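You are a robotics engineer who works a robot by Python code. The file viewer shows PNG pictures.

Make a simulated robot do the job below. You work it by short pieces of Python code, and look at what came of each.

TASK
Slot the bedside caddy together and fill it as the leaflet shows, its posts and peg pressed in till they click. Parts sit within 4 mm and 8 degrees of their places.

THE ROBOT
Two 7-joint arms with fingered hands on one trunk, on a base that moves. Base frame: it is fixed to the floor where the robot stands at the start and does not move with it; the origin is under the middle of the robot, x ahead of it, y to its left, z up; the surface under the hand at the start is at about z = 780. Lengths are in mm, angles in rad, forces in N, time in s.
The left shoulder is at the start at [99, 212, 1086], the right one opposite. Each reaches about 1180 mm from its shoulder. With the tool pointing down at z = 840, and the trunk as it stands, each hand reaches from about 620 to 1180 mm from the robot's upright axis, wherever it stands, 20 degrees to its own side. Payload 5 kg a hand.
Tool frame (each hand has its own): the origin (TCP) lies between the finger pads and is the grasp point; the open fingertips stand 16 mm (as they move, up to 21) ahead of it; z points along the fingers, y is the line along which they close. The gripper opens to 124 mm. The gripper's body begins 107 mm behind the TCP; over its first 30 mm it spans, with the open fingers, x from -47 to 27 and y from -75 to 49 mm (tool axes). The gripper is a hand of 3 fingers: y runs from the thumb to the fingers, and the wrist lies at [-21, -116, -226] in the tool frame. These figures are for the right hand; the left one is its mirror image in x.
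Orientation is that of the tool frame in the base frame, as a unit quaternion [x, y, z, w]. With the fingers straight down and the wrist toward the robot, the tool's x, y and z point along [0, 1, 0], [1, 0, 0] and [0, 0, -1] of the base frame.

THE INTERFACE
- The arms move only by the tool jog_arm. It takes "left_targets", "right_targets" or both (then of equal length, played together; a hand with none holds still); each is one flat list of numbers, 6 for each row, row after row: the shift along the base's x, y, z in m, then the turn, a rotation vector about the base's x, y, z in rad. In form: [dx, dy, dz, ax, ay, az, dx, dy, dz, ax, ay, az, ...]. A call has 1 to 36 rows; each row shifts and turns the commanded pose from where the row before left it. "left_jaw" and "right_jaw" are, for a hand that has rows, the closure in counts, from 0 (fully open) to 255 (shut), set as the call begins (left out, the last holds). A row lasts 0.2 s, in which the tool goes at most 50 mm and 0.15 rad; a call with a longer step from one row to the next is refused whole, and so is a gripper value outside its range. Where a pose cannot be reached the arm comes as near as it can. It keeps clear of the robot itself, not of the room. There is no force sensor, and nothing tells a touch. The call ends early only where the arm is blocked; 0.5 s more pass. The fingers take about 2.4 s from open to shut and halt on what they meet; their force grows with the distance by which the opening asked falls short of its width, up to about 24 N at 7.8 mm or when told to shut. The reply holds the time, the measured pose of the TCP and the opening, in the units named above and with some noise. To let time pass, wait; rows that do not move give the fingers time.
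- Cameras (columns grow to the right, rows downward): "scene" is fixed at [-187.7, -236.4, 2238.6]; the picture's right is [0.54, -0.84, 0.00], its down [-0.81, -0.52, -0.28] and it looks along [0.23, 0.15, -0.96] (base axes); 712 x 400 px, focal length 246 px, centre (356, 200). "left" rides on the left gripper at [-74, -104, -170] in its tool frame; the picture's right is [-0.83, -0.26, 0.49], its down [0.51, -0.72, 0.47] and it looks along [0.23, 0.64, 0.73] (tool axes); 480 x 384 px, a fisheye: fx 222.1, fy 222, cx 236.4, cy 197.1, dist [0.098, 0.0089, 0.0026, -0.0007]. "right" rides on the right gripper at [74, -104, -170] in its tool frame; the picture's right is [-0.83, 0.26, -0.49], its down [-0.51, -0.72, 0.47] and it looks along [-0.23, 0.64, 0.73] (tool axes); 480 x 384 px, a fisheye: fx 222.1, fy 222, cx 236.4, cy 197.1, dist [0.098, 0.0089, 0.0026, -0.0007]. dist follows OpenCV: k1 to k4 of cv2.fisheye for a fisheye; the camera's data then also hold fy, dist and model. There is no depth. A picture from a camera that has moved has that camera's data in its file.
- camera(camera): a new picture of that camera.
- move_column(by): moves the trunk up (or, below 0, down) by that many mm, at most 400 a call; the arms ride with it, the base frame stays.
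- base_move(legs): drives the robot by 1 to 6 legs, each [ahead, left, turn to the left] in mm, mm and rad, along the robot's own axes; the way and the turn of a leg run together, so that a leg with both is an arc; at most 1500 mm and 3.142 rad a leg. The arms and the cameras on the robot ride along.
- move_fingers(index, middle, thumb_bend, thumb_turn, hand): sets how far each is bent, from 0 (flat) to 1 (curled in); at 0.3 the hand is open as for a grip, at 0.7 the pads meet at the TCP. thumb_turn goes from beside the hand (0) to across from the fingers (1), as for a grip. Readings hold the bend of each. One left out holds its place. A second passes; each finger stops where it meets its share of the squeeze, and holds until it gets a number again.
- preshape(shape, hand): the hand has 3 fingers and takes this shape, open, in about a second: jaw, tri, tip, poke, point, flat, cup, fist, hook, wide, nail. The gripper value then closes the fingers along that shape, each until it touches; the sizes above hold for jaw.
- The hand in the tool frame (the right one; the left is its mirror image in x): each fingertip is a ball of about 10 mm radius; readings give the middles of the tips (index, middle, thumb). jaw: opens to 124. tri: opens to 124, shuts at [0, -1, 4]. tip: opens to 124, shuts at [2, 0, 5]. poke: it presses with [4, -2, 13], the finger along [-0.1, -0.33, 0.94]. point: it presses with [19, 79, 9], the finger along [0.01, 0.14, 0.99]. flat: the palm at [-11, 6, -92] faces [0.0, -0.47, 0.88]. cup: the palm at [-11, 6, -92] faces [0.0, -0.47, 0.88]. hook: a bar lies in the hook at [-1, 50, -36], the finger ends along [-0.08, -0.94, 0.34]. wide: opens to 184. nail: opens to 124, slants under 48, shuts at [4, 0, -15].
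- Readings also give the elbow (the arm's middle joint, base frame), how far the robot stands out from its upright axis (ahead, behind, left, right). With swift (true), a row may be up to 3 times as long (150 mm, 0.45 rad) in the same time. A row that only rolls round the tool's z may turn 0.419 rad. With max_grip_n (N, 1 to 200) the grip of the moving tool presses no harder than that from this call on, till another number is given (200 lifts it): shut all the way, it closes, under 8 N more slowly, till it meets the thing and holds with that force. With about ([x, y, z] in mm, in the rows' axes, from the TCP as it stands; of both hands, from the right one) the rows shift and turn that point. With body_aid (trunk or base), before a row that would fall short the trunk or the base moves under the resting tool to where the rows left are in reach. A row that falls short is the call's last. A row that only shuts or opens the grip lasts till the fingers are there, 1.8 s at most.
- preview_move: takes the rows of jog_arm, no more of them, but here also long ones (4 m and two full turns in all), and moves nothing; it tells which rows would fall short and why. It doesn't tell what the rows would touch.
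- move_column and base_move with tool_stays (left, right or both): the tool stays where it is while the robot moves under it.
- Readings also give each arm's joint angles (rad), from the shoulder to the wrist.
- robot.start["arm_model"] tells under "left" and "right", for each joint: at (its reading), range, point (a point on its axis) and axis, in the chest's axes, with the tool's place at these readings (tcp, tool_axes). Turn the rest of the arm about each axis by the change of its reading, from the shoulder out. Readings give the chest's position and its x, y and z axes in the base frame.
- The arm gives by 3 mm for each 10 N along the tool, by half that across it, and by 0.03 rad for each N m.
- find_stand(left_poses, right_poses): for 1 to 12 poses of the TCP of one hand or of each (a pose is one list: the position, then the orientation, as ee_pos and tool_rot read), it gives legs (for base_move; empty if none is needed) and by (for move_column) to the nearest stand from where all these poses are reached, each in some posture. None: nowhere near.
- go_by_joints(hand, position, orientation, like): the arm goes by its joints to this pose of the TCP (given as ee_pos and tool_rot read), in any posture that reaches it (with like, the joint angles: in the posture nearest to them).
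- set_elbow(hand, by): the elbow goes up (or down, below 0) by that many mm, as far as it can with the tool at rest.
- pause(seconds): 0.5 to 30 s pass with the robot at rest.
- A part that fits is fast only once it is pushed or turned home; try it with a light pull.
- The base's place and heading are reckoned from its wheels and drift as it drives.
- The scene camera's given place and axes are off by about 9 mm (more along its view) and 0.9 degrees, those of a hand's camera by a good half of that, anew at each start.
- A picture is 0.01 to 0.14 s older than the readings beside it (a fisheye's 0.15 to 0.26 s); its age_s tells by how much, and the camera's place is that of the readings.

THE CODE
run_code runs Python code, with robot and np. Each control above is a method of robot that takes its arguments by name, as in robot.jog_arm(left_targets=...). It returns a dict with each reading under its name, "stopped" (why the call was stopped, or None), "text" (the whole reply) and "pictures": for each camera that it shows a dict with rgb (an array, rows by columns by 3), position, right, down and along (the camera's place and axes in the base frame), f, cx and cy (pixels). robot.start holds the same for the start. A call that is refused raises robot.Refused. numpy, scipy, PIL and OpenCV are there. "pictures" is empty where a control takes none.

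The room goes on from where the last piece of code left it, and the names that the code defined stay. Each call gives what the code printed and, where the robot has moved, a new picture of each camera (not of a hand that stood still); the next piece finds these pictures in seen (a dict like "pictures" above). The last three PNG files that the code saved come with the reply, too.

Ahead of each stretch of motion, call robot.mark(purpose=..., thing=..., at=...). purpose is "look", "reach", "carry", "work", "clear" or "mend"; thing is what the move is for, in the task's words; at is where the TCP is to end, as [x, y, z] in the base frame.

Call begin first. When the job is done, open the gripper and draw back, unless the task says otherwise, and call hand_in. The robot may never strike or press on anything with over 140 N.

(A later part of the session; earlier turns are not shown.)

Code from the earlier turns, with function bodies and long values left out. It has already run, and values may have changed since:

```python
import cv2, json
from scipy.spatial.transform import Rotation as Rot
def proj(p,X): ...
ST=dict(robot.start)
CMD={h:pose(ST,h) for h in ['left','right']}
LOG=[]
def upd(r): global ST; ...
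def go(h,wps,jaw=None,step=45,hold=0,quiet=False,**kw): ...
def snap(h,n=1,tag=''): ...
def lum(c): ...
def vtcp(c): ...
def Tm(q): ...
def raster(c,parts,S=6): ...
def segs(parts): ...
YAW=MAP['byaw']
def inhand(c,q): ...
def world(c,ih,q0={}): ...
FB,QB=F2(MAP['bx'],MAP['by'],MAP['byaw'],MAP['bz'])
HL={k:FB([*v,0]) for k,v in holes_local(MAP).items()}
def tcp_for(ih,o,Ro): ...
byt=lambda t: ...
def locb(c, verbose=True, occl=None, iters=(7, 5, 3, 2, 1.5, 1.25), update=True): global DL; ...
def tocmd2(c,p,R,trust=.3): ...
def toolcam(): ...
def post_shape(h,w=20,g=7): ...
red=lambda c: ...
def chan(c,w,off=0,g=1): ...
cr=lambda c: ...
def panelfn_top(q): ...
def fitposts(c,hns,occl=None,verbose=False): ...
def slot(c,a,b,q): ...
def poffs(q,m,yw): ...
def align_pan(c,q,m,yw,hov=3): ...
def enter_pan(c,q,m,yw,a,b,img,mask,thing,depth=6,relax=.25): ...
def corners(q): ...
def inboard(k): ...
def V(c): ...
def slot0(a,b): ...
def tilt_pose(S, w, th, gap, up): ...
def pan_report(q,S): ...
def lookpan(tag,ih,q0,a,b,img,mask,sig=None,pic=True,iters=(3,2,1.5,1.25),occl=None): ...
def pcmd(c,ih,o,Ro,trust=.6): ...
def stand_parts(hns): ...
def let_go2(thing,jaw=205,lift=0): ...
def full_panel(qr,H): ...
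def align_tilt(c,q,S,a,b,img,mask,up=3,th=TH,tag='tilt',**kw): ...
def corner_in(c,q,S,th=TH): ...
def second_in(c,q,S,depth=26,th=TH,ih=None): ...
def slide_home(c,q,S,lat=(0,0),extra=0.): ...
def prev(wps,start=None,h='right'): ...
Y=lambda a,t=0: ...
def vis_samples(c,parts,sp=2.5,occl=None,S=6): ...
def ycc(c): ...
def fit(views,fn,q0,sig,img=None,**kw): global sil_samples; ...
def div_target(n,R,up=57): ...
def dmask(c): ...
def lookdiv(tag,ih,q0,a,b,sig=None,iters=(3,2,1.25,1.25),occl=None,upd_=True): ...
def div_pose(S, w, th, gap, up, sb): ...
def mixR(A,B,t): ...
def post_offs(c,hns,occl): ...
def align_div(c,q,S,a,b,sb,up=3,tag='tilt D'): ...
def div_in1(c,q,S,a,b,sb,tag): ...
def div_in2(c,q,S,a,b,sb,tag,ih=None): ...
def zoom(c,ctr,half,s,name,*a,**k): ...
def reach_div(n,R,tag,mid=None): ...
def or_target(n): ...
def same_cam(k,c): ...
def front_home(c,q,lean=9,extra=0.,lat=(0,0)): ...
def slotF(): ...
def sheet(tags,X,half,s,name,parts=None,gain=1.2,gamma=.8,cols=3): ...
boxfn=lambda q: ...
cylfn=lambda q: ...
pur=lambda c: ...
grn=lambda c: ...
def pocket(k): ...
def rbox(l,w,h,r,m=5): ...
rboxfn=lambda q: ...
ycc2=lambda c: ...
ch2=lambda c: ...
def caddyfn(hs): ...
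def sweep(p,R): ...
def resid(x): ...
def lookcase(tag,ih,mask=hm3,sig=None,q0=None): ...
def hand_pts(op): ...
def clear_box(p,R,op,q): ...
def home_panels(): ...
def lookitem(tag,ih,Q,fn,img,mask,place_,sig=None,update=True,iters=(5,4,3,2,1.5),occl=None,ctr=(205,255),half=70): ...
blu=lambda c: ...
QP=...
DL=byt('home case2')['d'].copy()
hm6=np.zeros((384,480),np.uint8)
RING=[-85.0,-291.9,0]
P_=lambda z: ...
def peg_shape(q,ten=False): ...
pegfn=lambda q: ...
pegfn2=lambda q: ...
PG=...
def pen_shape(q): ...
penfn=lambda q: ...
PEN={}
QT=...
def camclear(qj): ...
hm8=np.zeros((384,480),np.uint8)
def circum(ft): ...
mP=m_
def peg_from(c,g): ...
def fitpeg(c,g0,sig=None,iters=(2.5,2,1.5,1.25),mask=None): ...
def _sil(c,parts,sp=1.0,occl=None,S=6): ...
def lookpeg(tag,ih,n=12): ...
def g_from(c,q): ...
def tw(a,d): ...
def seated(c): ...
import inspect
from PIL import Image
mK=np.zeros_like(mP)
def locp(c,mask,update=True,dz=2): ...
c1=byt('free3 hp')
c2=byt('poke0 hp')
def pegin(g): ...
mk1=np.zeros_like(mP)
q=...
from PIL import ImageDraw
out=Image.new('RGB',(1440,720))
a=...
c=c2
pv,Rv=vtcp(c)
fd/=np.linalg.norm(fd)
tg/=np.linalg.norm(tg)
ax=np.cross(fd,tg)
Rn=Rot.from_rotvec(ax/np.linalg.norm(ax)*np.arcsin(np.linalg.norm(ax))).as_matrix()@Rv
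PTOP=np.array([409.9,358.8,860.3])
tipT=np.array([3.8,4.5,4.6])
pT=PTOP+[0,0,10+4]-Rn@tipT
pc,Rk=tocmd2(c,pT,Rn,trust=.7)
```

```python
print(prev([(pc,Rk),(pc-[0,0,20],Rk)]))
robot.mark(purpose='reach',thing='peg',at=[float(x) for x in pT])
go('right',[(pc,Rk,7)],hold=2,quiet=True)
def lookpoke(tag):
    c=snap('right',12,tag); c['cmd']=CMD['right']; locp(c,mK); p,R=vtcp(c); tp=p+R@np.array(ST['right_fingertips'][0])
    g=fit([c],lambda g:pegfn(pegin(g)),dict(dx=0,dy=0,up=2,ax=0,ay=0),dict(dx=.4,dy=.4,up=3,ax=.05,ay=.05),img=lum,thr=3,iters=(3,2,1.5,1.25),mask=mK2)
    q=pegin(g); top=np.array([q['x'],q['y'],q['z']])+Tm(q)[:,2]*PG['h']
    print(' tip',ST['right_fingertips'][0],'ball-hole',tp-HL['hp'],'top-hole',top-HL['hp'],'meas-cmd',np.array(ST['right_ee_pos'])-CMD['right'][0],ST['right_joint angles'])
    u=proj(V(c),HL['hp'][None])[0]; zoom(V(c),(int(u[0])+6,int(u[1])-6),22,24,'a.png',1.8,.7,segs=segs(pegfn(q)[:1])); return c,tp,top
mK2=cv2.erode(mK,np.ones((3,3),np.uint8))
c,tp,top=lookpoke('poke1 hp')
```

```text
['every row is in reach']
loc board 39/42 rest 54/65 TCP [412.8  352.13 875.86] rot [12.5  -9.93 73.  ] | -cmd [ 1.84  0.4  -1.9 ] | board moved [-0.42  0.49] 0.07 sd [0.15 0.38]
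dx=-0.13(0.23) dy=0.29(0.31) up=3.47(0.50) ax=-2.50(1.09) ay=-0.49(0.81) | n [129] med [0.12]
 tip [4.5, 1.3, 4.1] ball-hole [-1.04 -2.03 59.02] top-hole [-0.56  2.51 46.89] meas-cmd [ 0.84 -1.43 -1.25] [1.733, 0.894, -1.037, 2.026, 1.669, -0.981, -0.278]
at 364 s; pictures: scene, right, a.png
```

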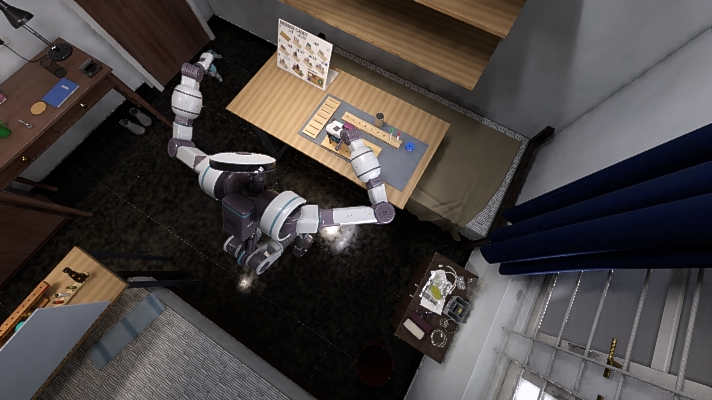

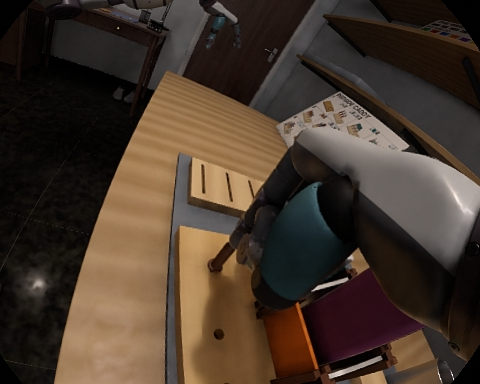

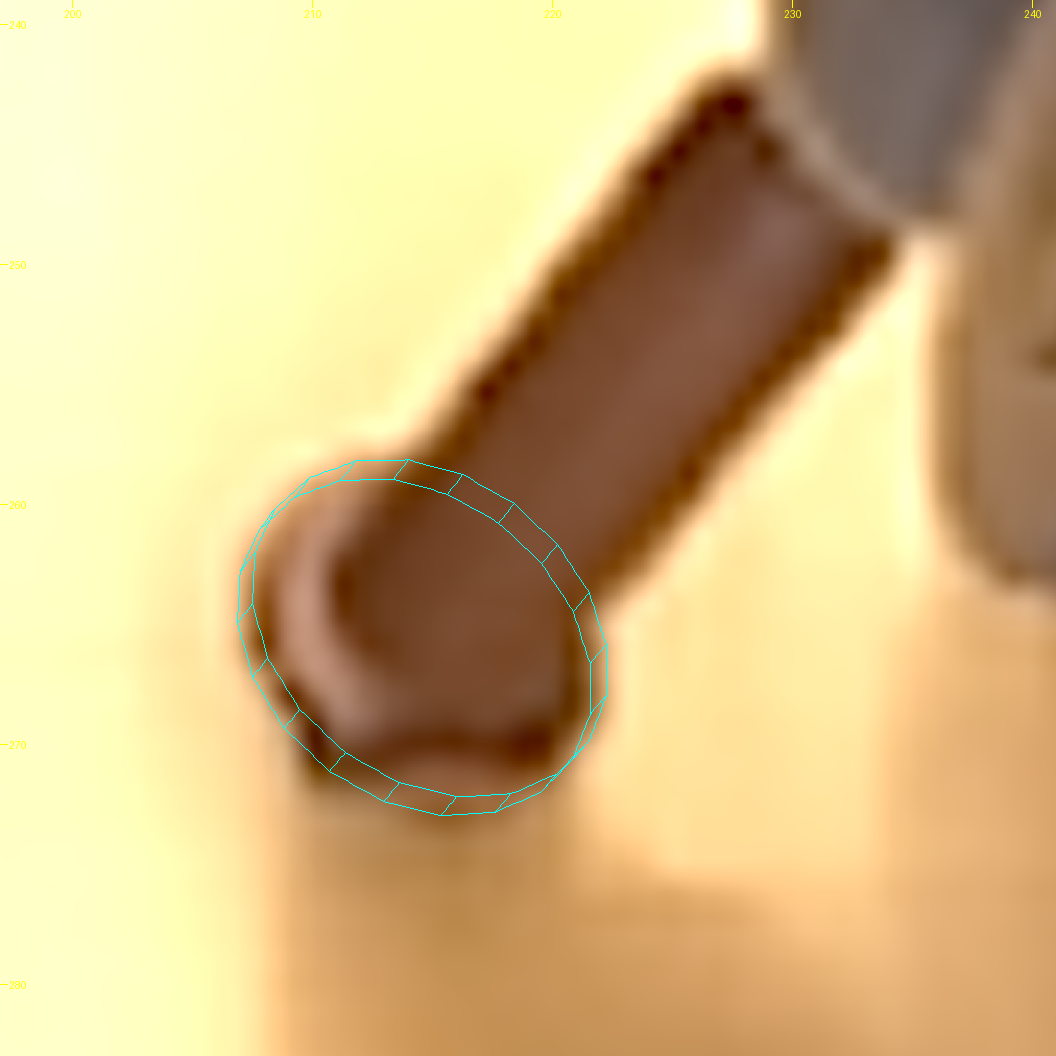

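```python
mK=np.zeros_like(mP); cv2.fillPoly(mK,[np.array([(226,238),(232,252),(235,266),(248,270),(248,295),(270,315),(300,305),(355,262),(400,300),(480,375),(480,150),(380,135),(305,122),(285,145),(262,185),(240,212)],np.int32)],1)
mK2=mK.copy()
p0,R0=CMD['right']; d=np.r_[(HL['hp']+[-.4,1.4,0]-tp)[:2],0]; print(d)
robot.mark(purpose='work',thing='peg',at=[float(x) for x in vtcp(c)[0]+d-[0,0,7]])
go('right',[(p0+d,R0),(p0+d-[0,0,5.5],R0,3)],hold=2,quiet=True)
c,tp,top=lookpoke('poke2 hp')
```

```text
[0.64 3.43 0.  ]
loc board 40/43 rest 61/79 TCP [413.86 355.   871.65] rot [12.54 -9.89 72.96] | -cmd [ 2.26 -0.16 -0.61] | board moved [ 0.2  -0.14] 0.1 sd [0.14 0.27]
dx=0.01(0.23) dy=0.34(0.30) up=3.40(0.49) ax=-2.93(0.99) ay=0.05(0.68) | n [139] med [0.13]
 tip [4.5, 1.3, 4.1] ball-hole [ 0.04  1.08 54.82] top-hole [ 0.05  2.94 46.8 ] meas-cmd [ 0.3  -1.56  0.25] [1.73, 0.885, -1.04, 2.025, 1.658, -0.977, -0.274]
at 365 s; pictures: scene, right, a.png
```

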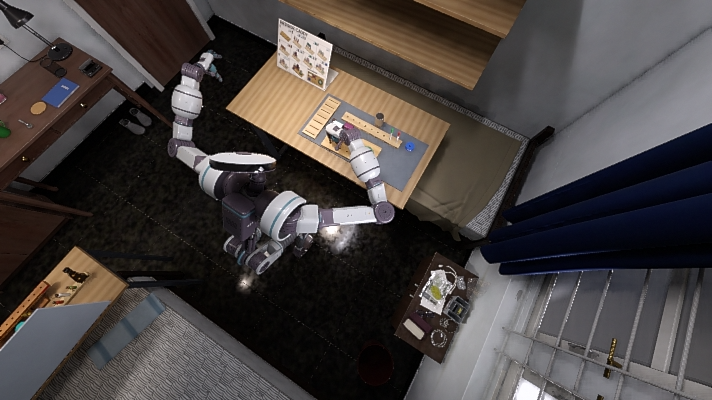

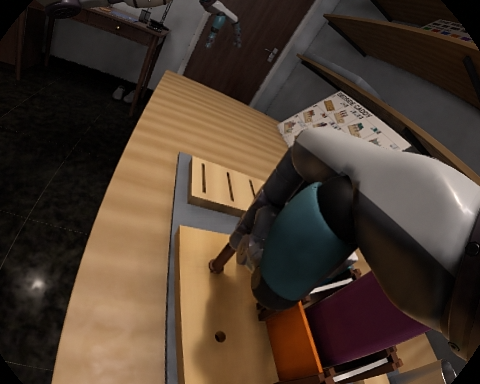

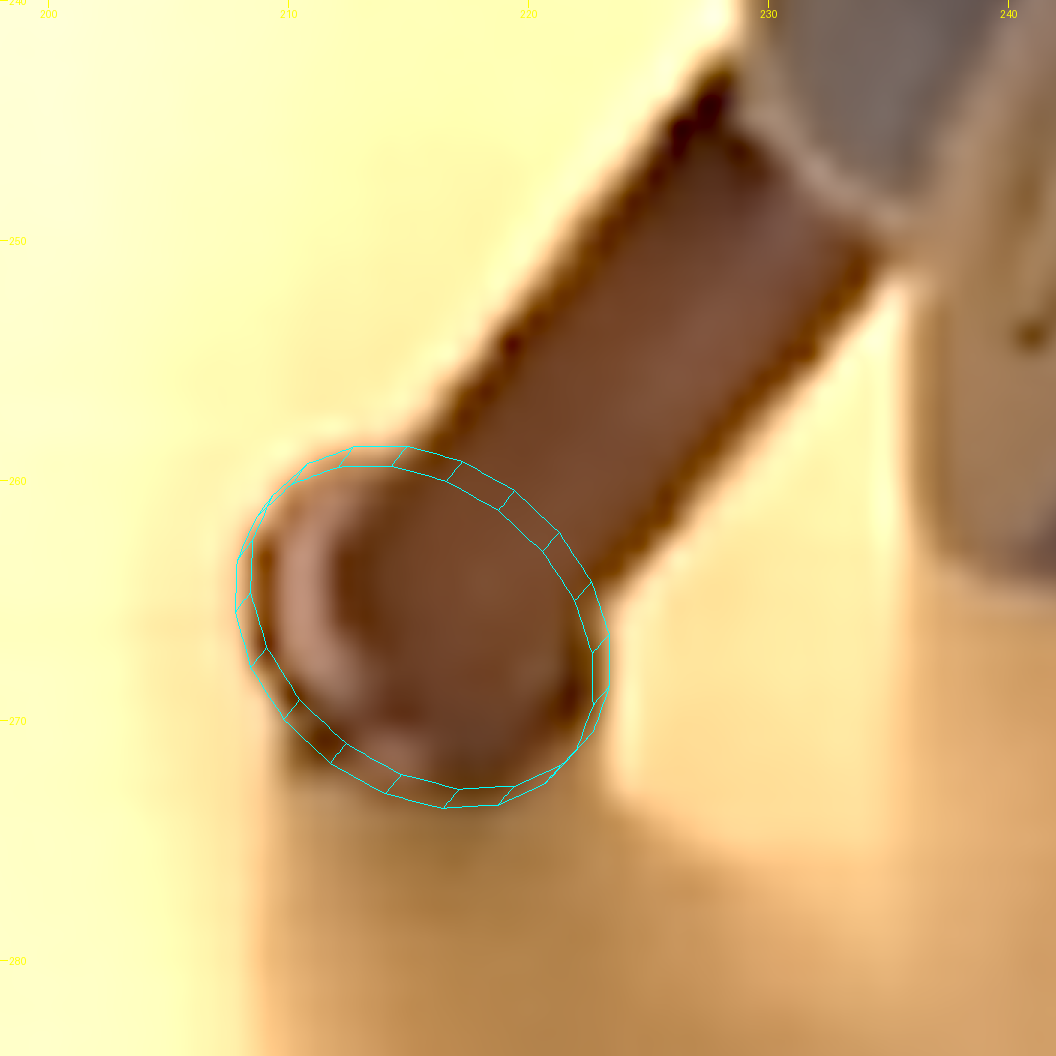

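```python
p0,R0=CMD['right']
robot.mark(purpose='work',thing='peg',at=[float(x) for x in vtcp(c)[0]-[0,0,4]])
go('right',[(p0+[0,-.5,-10.5],R0,2.7)],hold=2,quiet=True)
c,tp,top=lookpoke('poke3 hp')
```

```text
loc board 39/41 rest 67/81 TCP [414.06 355.16 866.09] rot [ 12.64 -10.1   72.97] | -cmd [2.46 0.5  4.34] | board moved [-0.22  0.07] -0.15 sd [0.15 0.27]
dx=-0.16(0.23) dy=0.33(0.30) up=1.64(0.48) ax=-1.77(1.05) ay=-0.12(0.76) | n [131] med [0.14]
 tip [5.3, 0.4, 4.2] ball-hole [-0.88  0.46 49.  ] top-hole [-0.26  1.84 45.09] meas-cmd [-0.6  -0.66  4.45] [1.73, 0.89, -1.056, 2.023, 1.66, -0.96, -0.284]
at 366 s; pictures: scene, right, a.png
```

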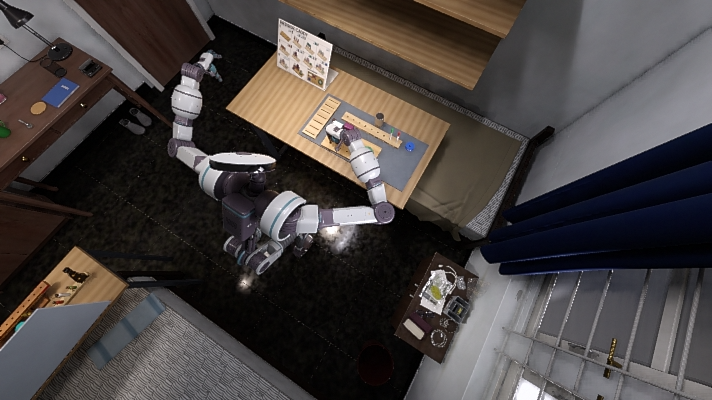

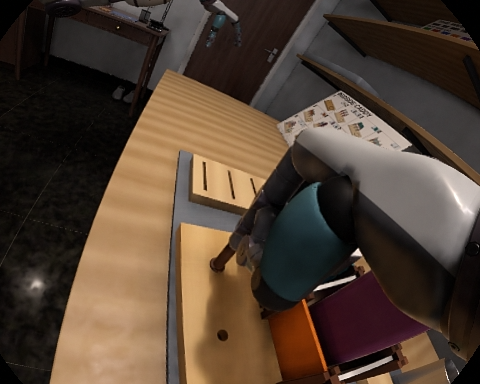

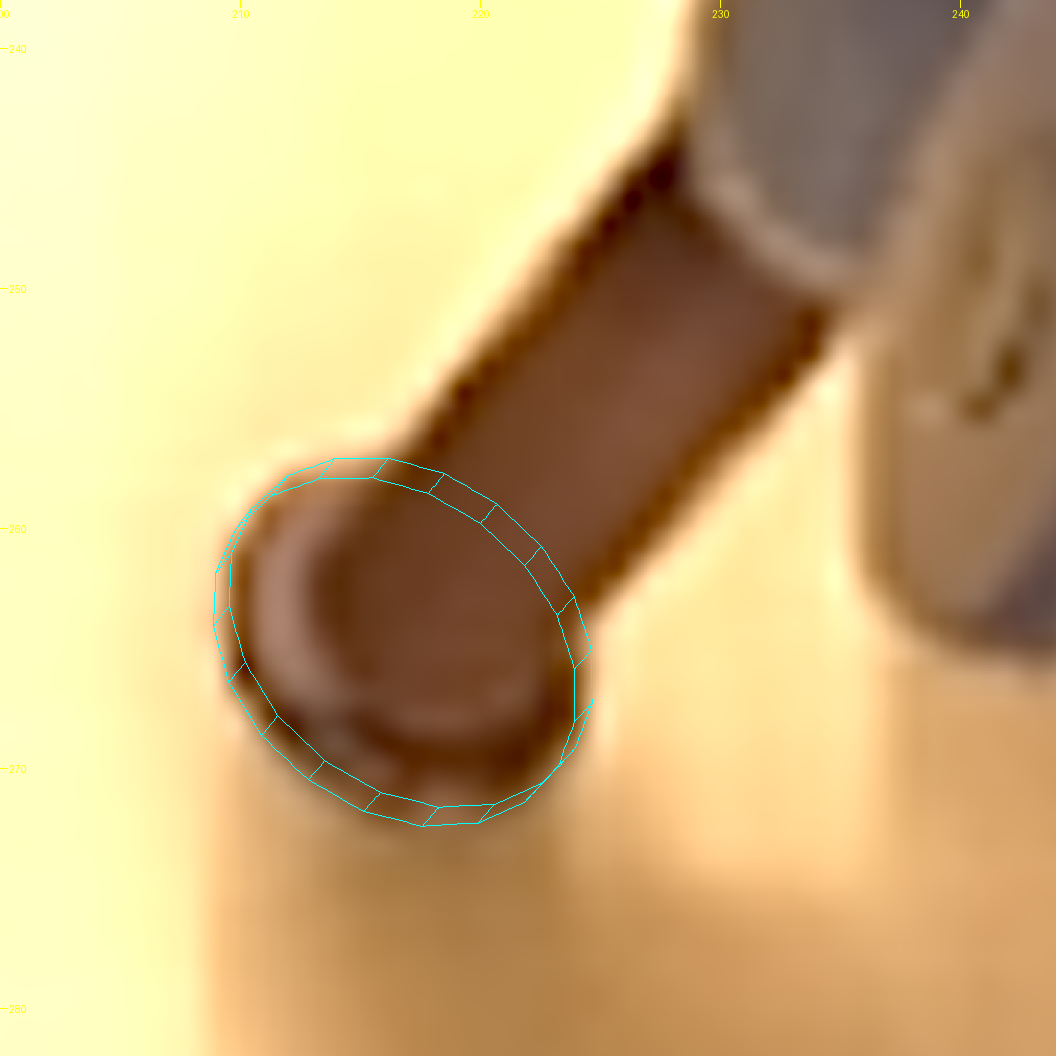

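```python
p0,R0=CMD['right']
robot.mark(purpose='work',thing='peg',at=[float(x) for x in vtcp(c)[0]-[0,0,2]])
go('right',[(p0+[.5,0,-6],R0,3)],hold=2,quiet=True)
c,tp,top=lookpoke('poke4 hp')
```

```text
loc board 39/42 rest 68/79 TCP [414.02 355.29 864.06] rot [ 12.67 -10.32  72.96] | -cmd [1.92 0.63 8.31] | board moved [ 0.25 -0.22] 0.12 sd [0.15 0.28]
dx=-0.08(0.23) dy=0.13(0.30) up=0.29(0.47) ax=-2.04(1.09) ay=-0.03(0.80) | n [123] med [0.12]
 tip [5.3, 0.4, 4.2] ball-hole [-0.89  0.92 46.96] top-hole [-0.11  1.83 43.73] meas-cmd [-0.2  -1.36  7.65] [1.724, 0.89, -1.054, 2.021, 1.66, -0.956, -0.288]
at 367 s; pictures: scene, a.png
```

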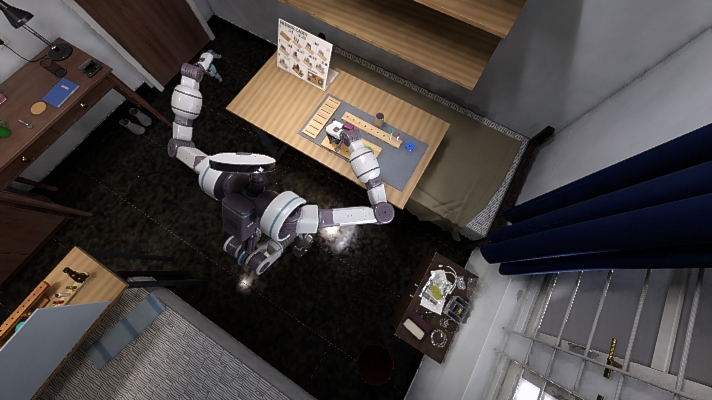

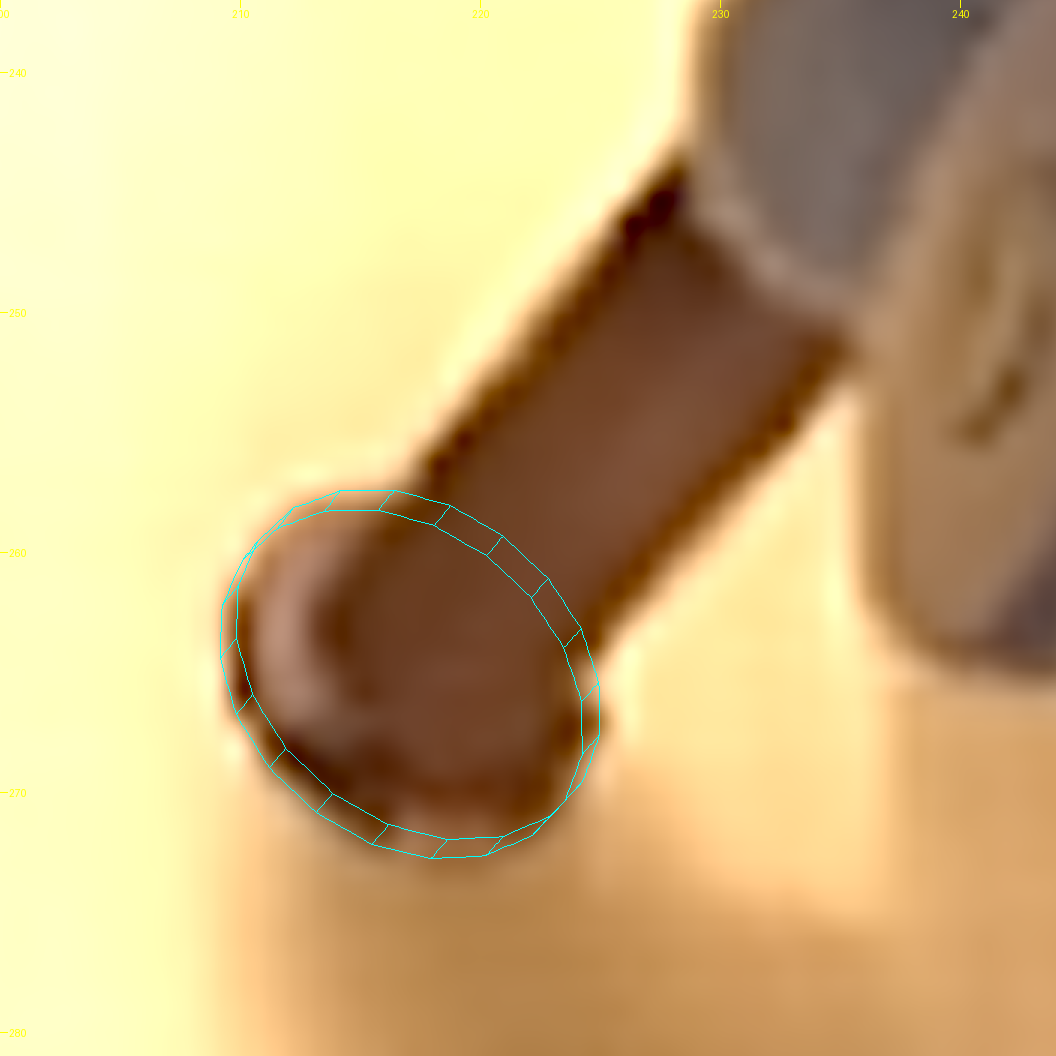

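```python
p0,R0=CMD['right']
go('right',[(p0+[.3,0,-4],R0,4)],hold=2,quiet=True)
c,tp,top=lookpoke('poke5 hp')
```

```text
loc board 38/41 rest 65/79 TCP [413.98 354.96 864.14] rot [ 12.53 -10.52  72.9 ] | -cmd [ 1.58  0.3  12.38] | board moved [-0.17  0.17] -0.02 sd [0.16 0.29]
dx=-0.08(0.24) dy=0.13(0.29) up=0.50(0.48) ax=-0.68(1.09) ay=-0.25(0.82) | n [127] med [0.14]
 tip [5.3, 0.4, 4.2] ball-hole [-0.78  0.42 47.02] top-hole [-0.3   0.69 43.97] meas-cmd [-0.1  -2.26 11.65] [1.721, 0.89, -1.052, 2.019, 1.662, -0.955, -0.291]
at 368 s; pictures: scene, a.png
```

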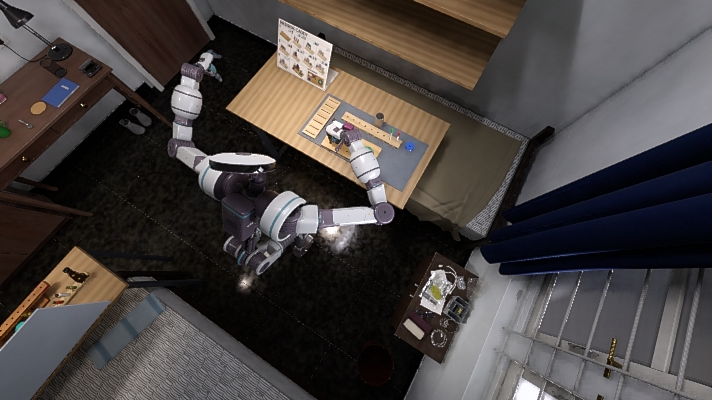

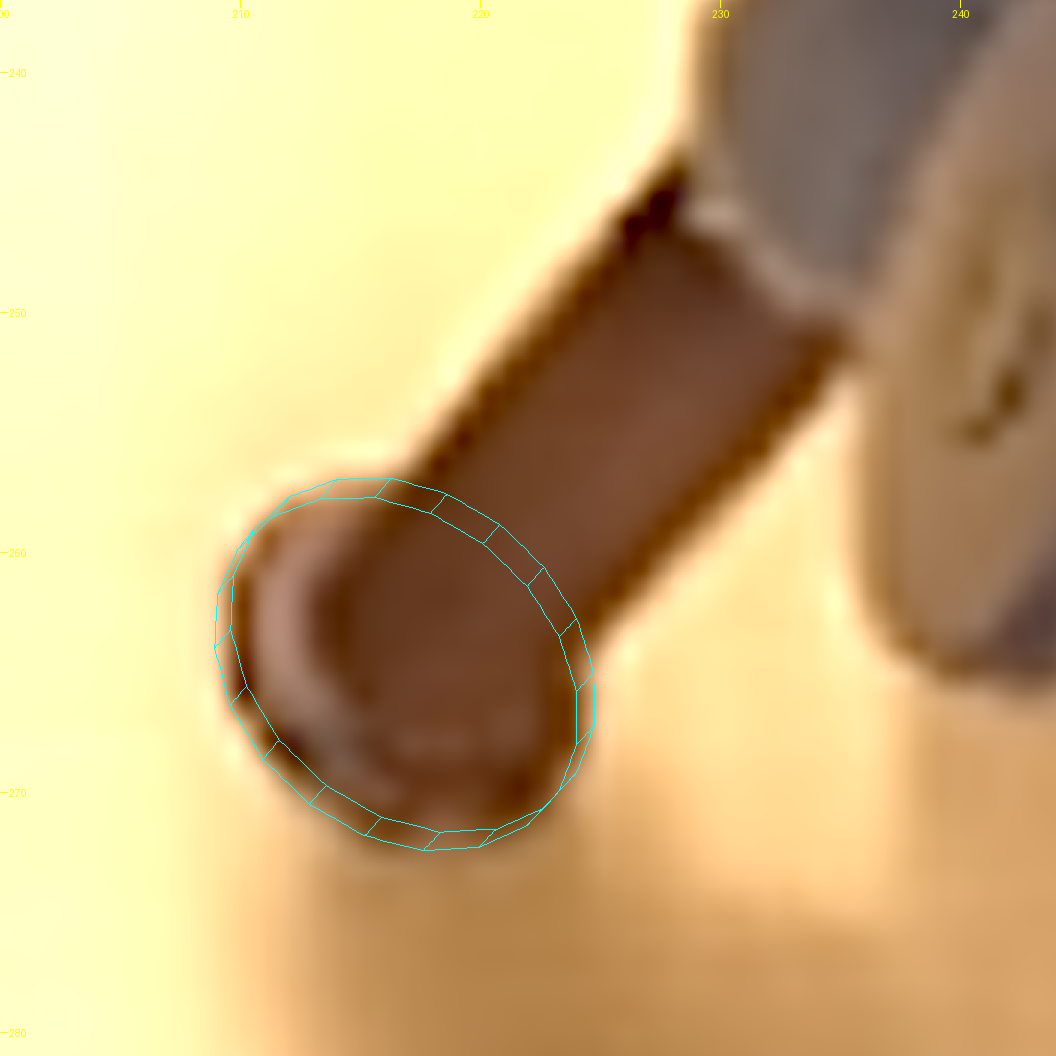

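```python
p0,R0=CMD['right']; pv,Rv=vtcp(c)
Rg=Y(73,-3); print(Rg)
robot.mark(purpose='reach',thing='peg',at=[410.,357.,884.])
pc,Rk=tocmd2(byt('poke1 hp'),np.r_[HL['hp'][:2],884],Rg,trust=.7)
go('right',[(p0+[0,0,22],R0,11),(pc,Rk)],quiet=True)
upd(robot.preshape(shape='tri',hand='right')); print(ST['right_fingertips'],ST['right_opening'])
c=snap('right',12,'tri0 hp'); c['cmd']=CMD['right']; locp(c,hm6,dz=0)
g=fit([c],lambda g:pegfn(pegin(g)),dict(dx=0,dy=0,up=0,ax=0,ay=0),dict(dx=.4,dy=.4,up=3,ax=.05,ay=.05),img=lum,thr=3,iters=(3,2,1.5,1.25),mask=hm6*0)
u=proj(V(c),HL['hp'][None])[0]; zoom(V(c),(int(u[0])+10,int(u[1])-6),22,24,'a.png',1.8,.7,segs=segs(pegfn(pegin(dict(dx=0,dy=0,up=0,ax=0,ay=0)))))
```

```text
[[-0.95  0.29  0.05]
 [ 0.29  0.96 -0.02]
 [-0.05  0.   -1.  ]]
[[10.9, 61.9, 6.4], [-12.5, 62.8, 5.2], [-0.6, -67.7, 3.1]] 114.5
loc board 47/50 rest 79/91 TCP [411.41 357.96 883.57] rot [-2.42 -1.75 72.66] | -cmd [ 2.72  0.78 -1.85] | board moved [0.14 0.16] -0.08 sd [0.13 0.23]
dx=0.40(0.25) dy=0.54(0.18) up=-0.63(0.59) ax=-0.30(0.20) ay=-0.01(0.25) | n [232] med [0.11]
at 371 s; pictures: scene, right, a.png
```

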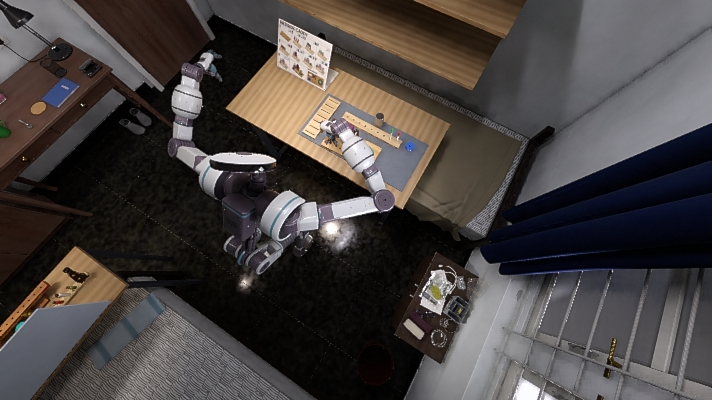

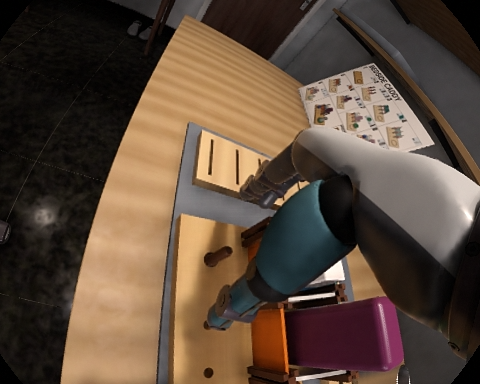

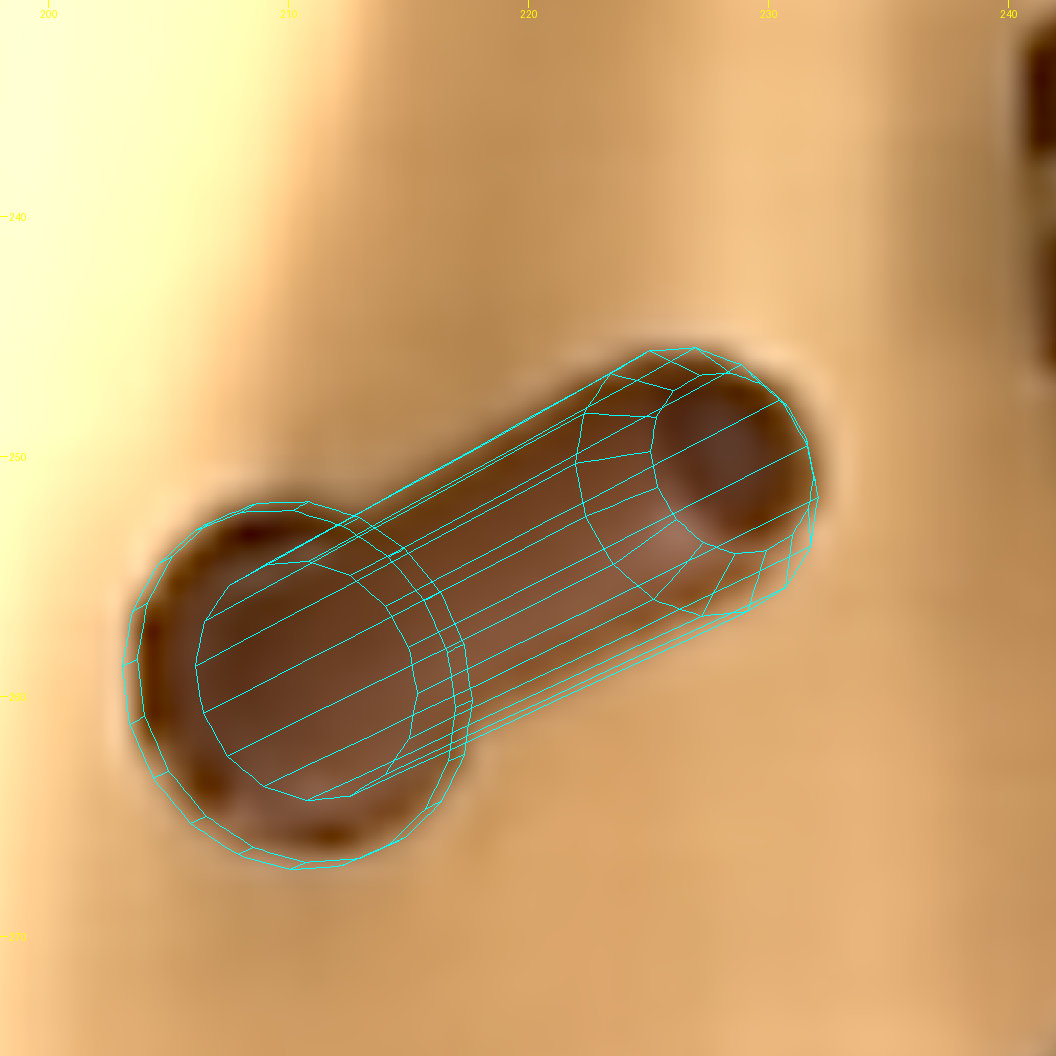

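```python
pv,Rv=vtcp(c); PA=HL['hp']+[.2,.3,0]
pT=np.r_[PA[:2],842.]-Rv@np.array([-1.,0,5]); pc,Rk=tocmd2(c,pT,Rv,trust=.8)
robot.mark(purpose='reach',thing='peg',at=[float(x) for x in pT])
go('right',[(pc,Rk,6)],jaw=195,hold=2,quiet=True); print(ST['right_fingertips'],ST['right_opening'])
c=snap('right',12,'tri1 hp'); c['cmd']=CMD['right']; locp(c,hm8,dz=0); pv,Rv=vtcp(c); print('axis in tool',Rv.T@(np.r_[HL['hp'][:2],842]-pv),ST['right_fingertips'])
u=proj(V(c),HL['hp'][None])[0]; zoom(V(c),(int(u[0])+10,int(u[1])-6),40,13,'a.png',1.8,.7,segs=segs(pegfn(pegin(dict(dx=0,dy=0,up=0,ax=0,ay=0)))))
```

```text
[[11.4, 21.0, 3.5], [-11.1, 20.8, 2.9], [0.7, -18.4, 1.9]] 29.9
loc board 41/44 rest 55/77 TCP [409.71 358.56 848.15] rot [-2.82 -2.21 72.59] | -cmd [ 2.62  0.81 -0.33] | board moved [0.05 0.04] 0.08 sd [0.14 0.28]
axis in tool [-0.23 -0.73  6.17] [[11.4, 21.0, 3.5], [-11.1, 20.8, 2.9], [0.7, -18.4, 1.9]]
at 373 s; pictures: scene, right, a.png
```

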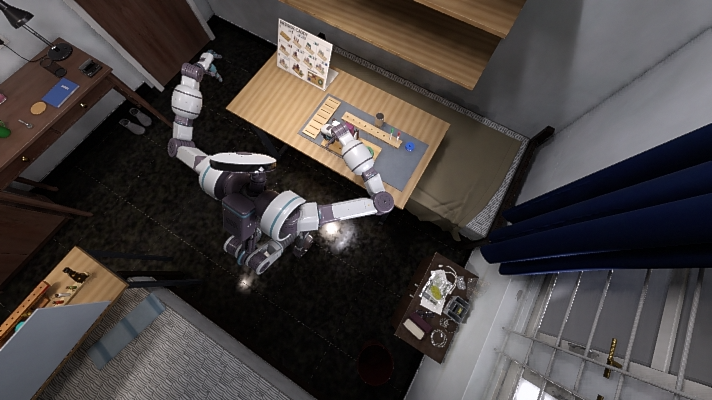

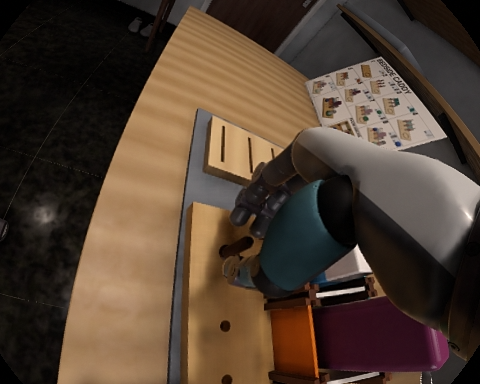

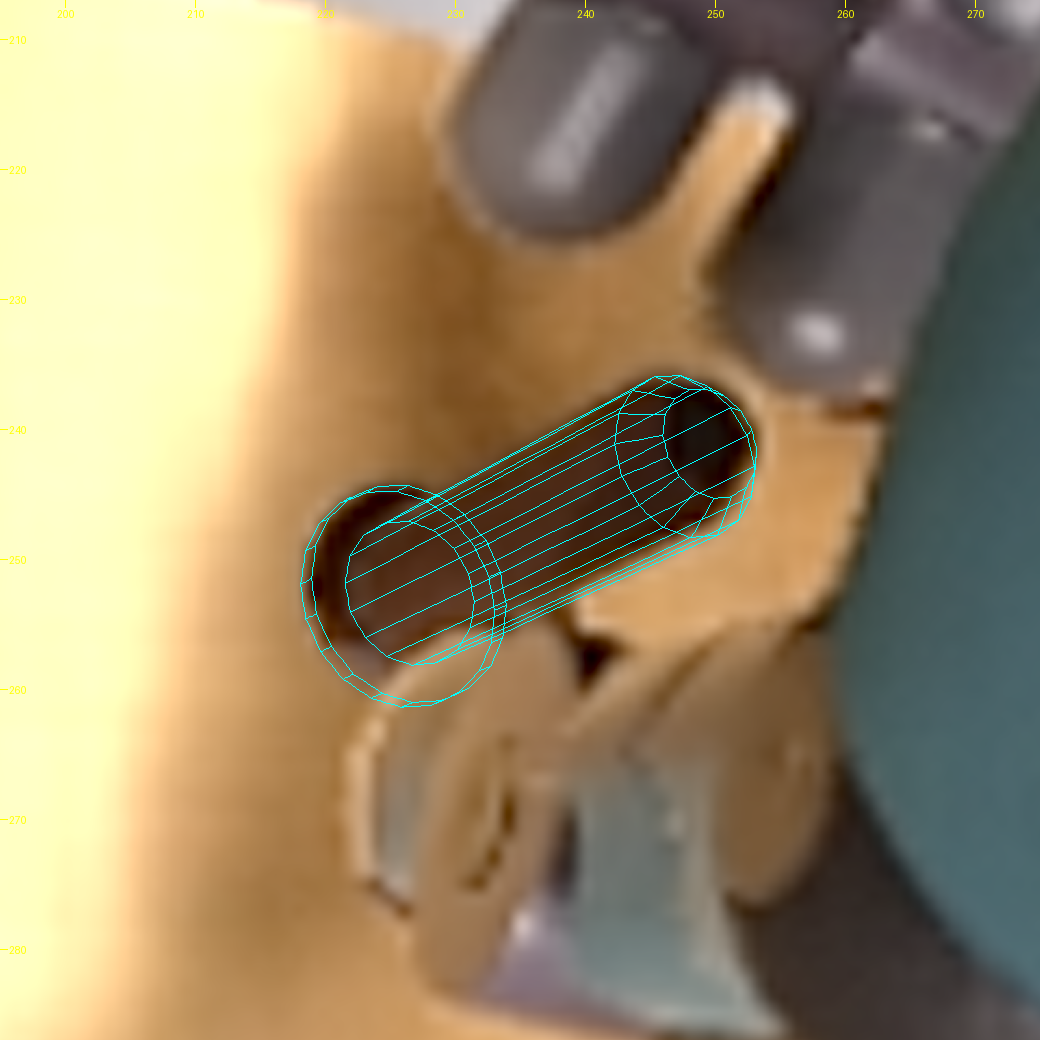

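```python
p0,R0=CMD['right']; sy=Rv[:,1].copy(); sy[2]=0
robot.mark(purpose='work',thing='peg',at=[float(x) for x in pv-3.5*sy+[0,0,1]])
go('right',[(p0-3.5*sy,R0)],jaw=255,hold=5,quiet=True,max_grip_n=8); print(ST['right_fingertips'],ST['right_opening'])
c=snap('right',12,'tri2 hp'); c['cmd']=CMD['right']; locp(c,mP,dz=0); pv,Rv=vtcp(c); print('axis in tool',Rv.T@(np.r_[HL['hp'][:2],844]-pv),ST['right_fingertips'])
u=proj(V(c),HL['hp'][None])[0]; zoom(V(c),(int(u[0])+10,int(u[1])-6),30,17,'a.png',1.8,.7,segs=segs(pegfn(pegin(dict(dx=0,dy=0,up=0,ax=0,ay=0)))[:1]))
```

```text
[[12.5, 6.9, 5.1], [-12.1, 10.2, 4.2], [0.2, -13.7, 3.4]] 3.2
loc board 42/49 rest 58/79 TCP [409.13 355.69 847.18] rot [-2.84 -2.21 72.54] | -cmd [ 3.08  1.28 -1.3 ] | board moved [-0.15 -0.2 ] -0.12 sd [0.12 0.28]
axis in tool [-0.24  2.13  3.21] [[12.5, 6.9, 5.1], [-12.1, 10.2, 4.2], [0.2, -13.7, 3.4]]
at 375 s; pictures: scene, right, a.png
```

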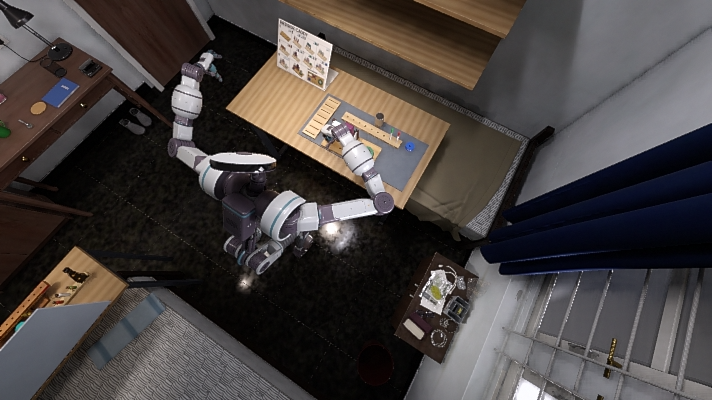

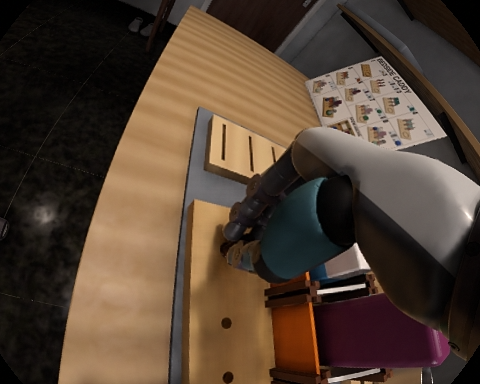

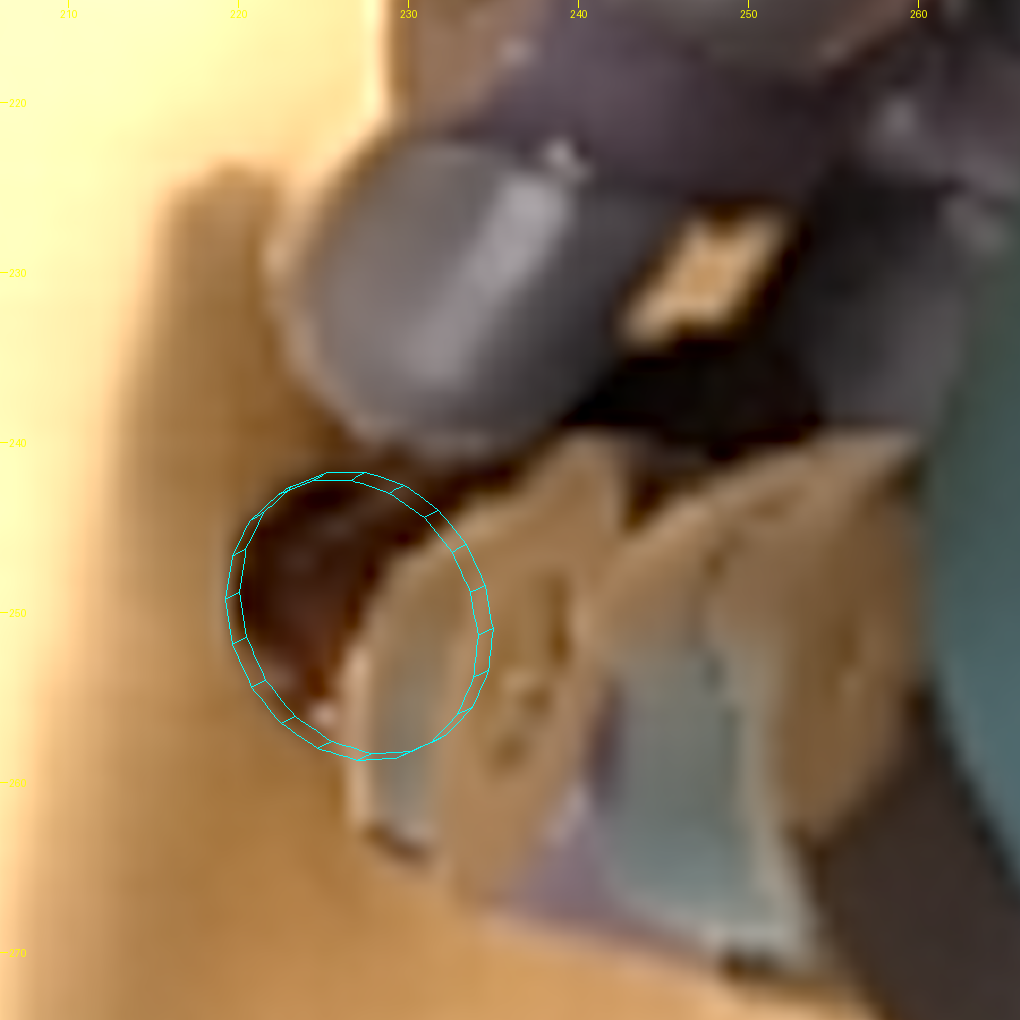

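```python
p0,R0=CMD['right']; cA=c
go('right',[(p0+[0,0,3.5],R0,1.8)],hold=1,quiet=True); print(ST['right_fingertips'],ST['right_opening'])
c=snap('right',12,'tri3 hp'); c['cmd']=CMD['right']; locp(c,mP,dz=0,update=False); pv,Rv=vtcp(c)
print('measured rise',c['p']-cA['p'])
a=np.hstack([np.clip((x['f32'][190:340,170:290]/255)**.7*1.5,0,1)*255 for x in (cA,c)]).astype(np.uint8)
d=np.clip(128+3*(c['f32']-cA['f32'])[190:340,170:290],0,255).astype(np.uint8)
Image.fromarray(np.hstack([a,d])).resize((1620,675),Image.BICUBIC).save('a.png')
```

```text
[[13.4, 6.9, 4.9], [-12.9, 9.8, 4.7], [0.9, -11.9, 3.3]] 0.4
loc board 48/51 rest 62/79 TCP [409.44 354.89 848.07] rot [-2.61 -2.12 72.63] | -cmd [ 3.4   0.48 -3.91] | board moved [0.11 0.17] 0.05 sd [0.12 0.24]
Traceback (most recent call last):
  File "code210", line 4, in <module>
    print('measured rise',c['p']-cA['p'])
                          ~^^^^^
KeyError: 'p'
at 376 s; pictures: scene, right
```

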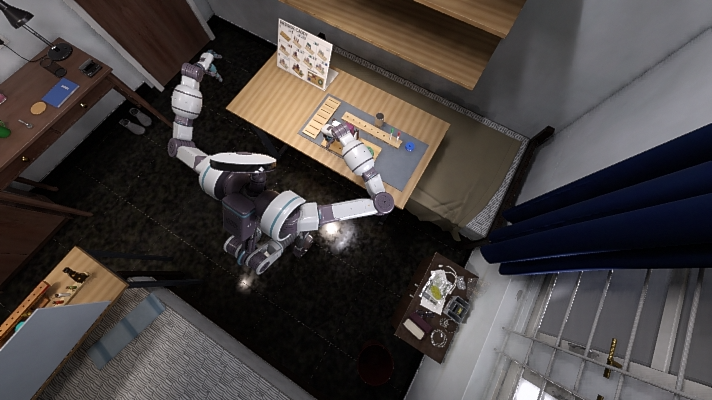

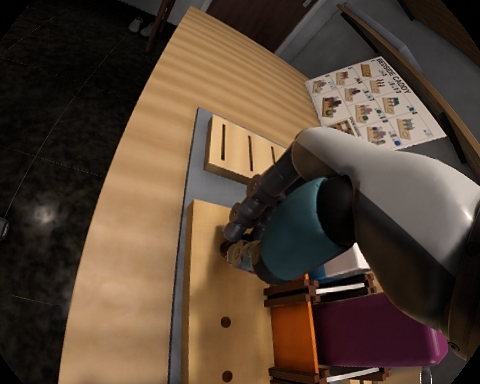

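```python
a=np.hstack([np.clip((x['f32'][200:300,180:280]/255)**.7*1.5,0,1)*255 for x in (cA,c)]).astype(np.uint8)
Image.fromarray(a).resize((1400,700),Image.BICUBIC).save('a.png')
print(QT,QP,PEN,RING,FB(RING))
print([ (i,x['tag']) for i,x in enumerate(LOG)][-75:])
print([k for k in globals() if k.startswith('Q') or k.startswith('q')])
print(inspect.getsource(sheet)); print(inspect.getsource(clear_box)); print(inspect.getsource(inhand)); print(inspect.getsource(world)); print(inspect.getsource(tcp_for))
```

```text
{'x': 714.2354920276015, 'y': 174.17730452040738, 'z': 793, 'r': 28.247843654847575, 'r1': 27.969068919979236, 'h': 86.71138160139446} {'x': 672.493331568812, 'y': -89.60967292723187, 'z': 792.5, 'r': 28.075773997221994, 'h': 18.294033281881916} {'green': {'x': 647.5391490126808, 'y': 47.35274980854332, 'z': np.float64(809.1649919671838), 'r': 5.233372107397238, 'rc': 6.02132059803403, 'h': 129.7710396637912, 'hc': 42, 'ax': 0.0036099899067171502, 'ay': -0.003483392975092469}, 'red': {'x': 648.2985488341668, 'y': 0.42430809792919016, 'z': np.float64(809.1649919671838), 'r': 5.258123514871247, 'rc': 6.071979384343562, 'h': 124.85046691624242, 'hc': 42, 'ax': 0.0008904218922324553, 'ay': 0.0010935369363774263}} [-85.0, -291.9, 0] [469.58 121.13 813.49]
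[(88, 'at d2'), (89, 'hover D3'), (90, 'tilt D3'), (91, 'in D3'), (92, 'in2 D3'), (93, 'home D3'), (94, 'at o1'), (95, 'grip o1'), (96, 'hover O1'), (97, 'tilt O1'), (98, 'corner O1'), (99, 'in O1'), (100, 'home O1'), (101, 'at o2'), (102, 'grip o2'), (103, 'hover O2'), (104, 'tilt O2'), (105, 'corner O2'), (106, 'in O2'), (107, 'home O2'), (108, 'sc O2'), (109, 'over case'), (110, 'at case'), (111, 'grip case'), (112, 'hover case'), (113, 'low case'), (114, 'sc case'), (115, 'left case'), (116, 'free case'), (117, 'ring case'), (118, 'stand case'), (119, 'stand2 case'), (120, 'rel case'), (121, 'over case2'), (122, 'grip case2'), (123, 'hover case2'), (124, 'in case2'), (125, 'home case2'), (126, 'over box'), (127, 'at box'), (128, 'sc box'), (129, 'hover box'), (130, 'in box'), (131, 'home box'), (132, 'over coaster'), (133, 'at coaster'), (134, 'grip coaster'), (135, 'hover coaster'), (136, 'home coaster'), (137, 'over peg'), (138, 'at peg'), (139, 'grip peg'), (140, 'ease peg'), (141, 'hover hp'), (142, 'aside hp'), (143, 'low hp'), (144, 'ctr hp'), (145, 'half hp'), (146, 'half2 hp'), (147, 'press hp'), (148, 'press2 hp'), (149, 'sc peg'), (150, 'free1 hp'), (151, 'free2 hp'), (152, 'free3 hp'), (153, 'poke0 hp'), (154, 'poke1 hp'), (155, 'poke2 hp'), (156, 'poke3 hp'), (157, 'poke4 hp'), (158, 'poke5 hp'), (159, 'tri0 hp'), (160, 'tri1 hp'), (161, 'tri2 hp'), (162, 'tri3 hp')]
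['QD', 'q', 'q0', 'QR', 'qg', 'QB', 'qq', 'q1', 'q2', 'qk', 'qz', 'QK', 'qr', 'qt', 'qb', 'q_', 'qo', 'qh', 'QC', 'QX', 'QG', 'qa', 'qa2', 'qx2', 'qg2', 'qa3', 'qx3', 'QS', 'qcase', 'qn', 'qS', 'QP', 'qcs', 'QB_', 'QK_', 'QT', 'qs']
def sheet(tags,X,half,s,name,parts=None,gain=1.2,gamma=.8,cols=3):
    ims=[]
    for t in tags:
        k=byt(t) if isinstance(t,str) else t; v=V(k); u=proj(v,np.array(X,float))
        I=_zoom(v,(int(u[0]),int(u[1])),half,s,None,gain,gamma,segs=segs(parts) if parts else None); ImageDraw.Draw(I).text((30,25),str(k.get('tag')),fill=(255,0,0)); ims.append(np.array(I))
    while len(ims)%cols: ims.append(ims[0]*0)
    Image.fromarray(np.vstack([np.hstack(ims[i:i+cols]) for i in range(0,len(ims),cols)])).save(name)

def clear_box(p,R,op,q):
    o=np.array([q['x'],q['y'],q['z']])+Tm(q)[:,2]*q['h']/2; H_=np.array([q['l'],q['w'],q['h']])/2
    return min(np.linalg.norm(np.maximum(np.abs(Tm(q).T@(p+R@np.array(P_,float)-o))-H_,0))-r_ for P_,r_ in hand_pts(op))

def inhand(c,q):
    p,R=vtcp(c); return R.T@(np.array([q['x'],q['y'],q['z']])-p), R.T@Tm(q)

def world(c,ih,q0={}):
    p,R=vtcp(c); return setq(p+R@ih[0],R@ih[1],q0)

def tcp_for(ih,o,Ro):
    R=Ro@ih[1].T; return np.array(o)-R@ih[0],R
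at 376 s; pictures: a.png
```

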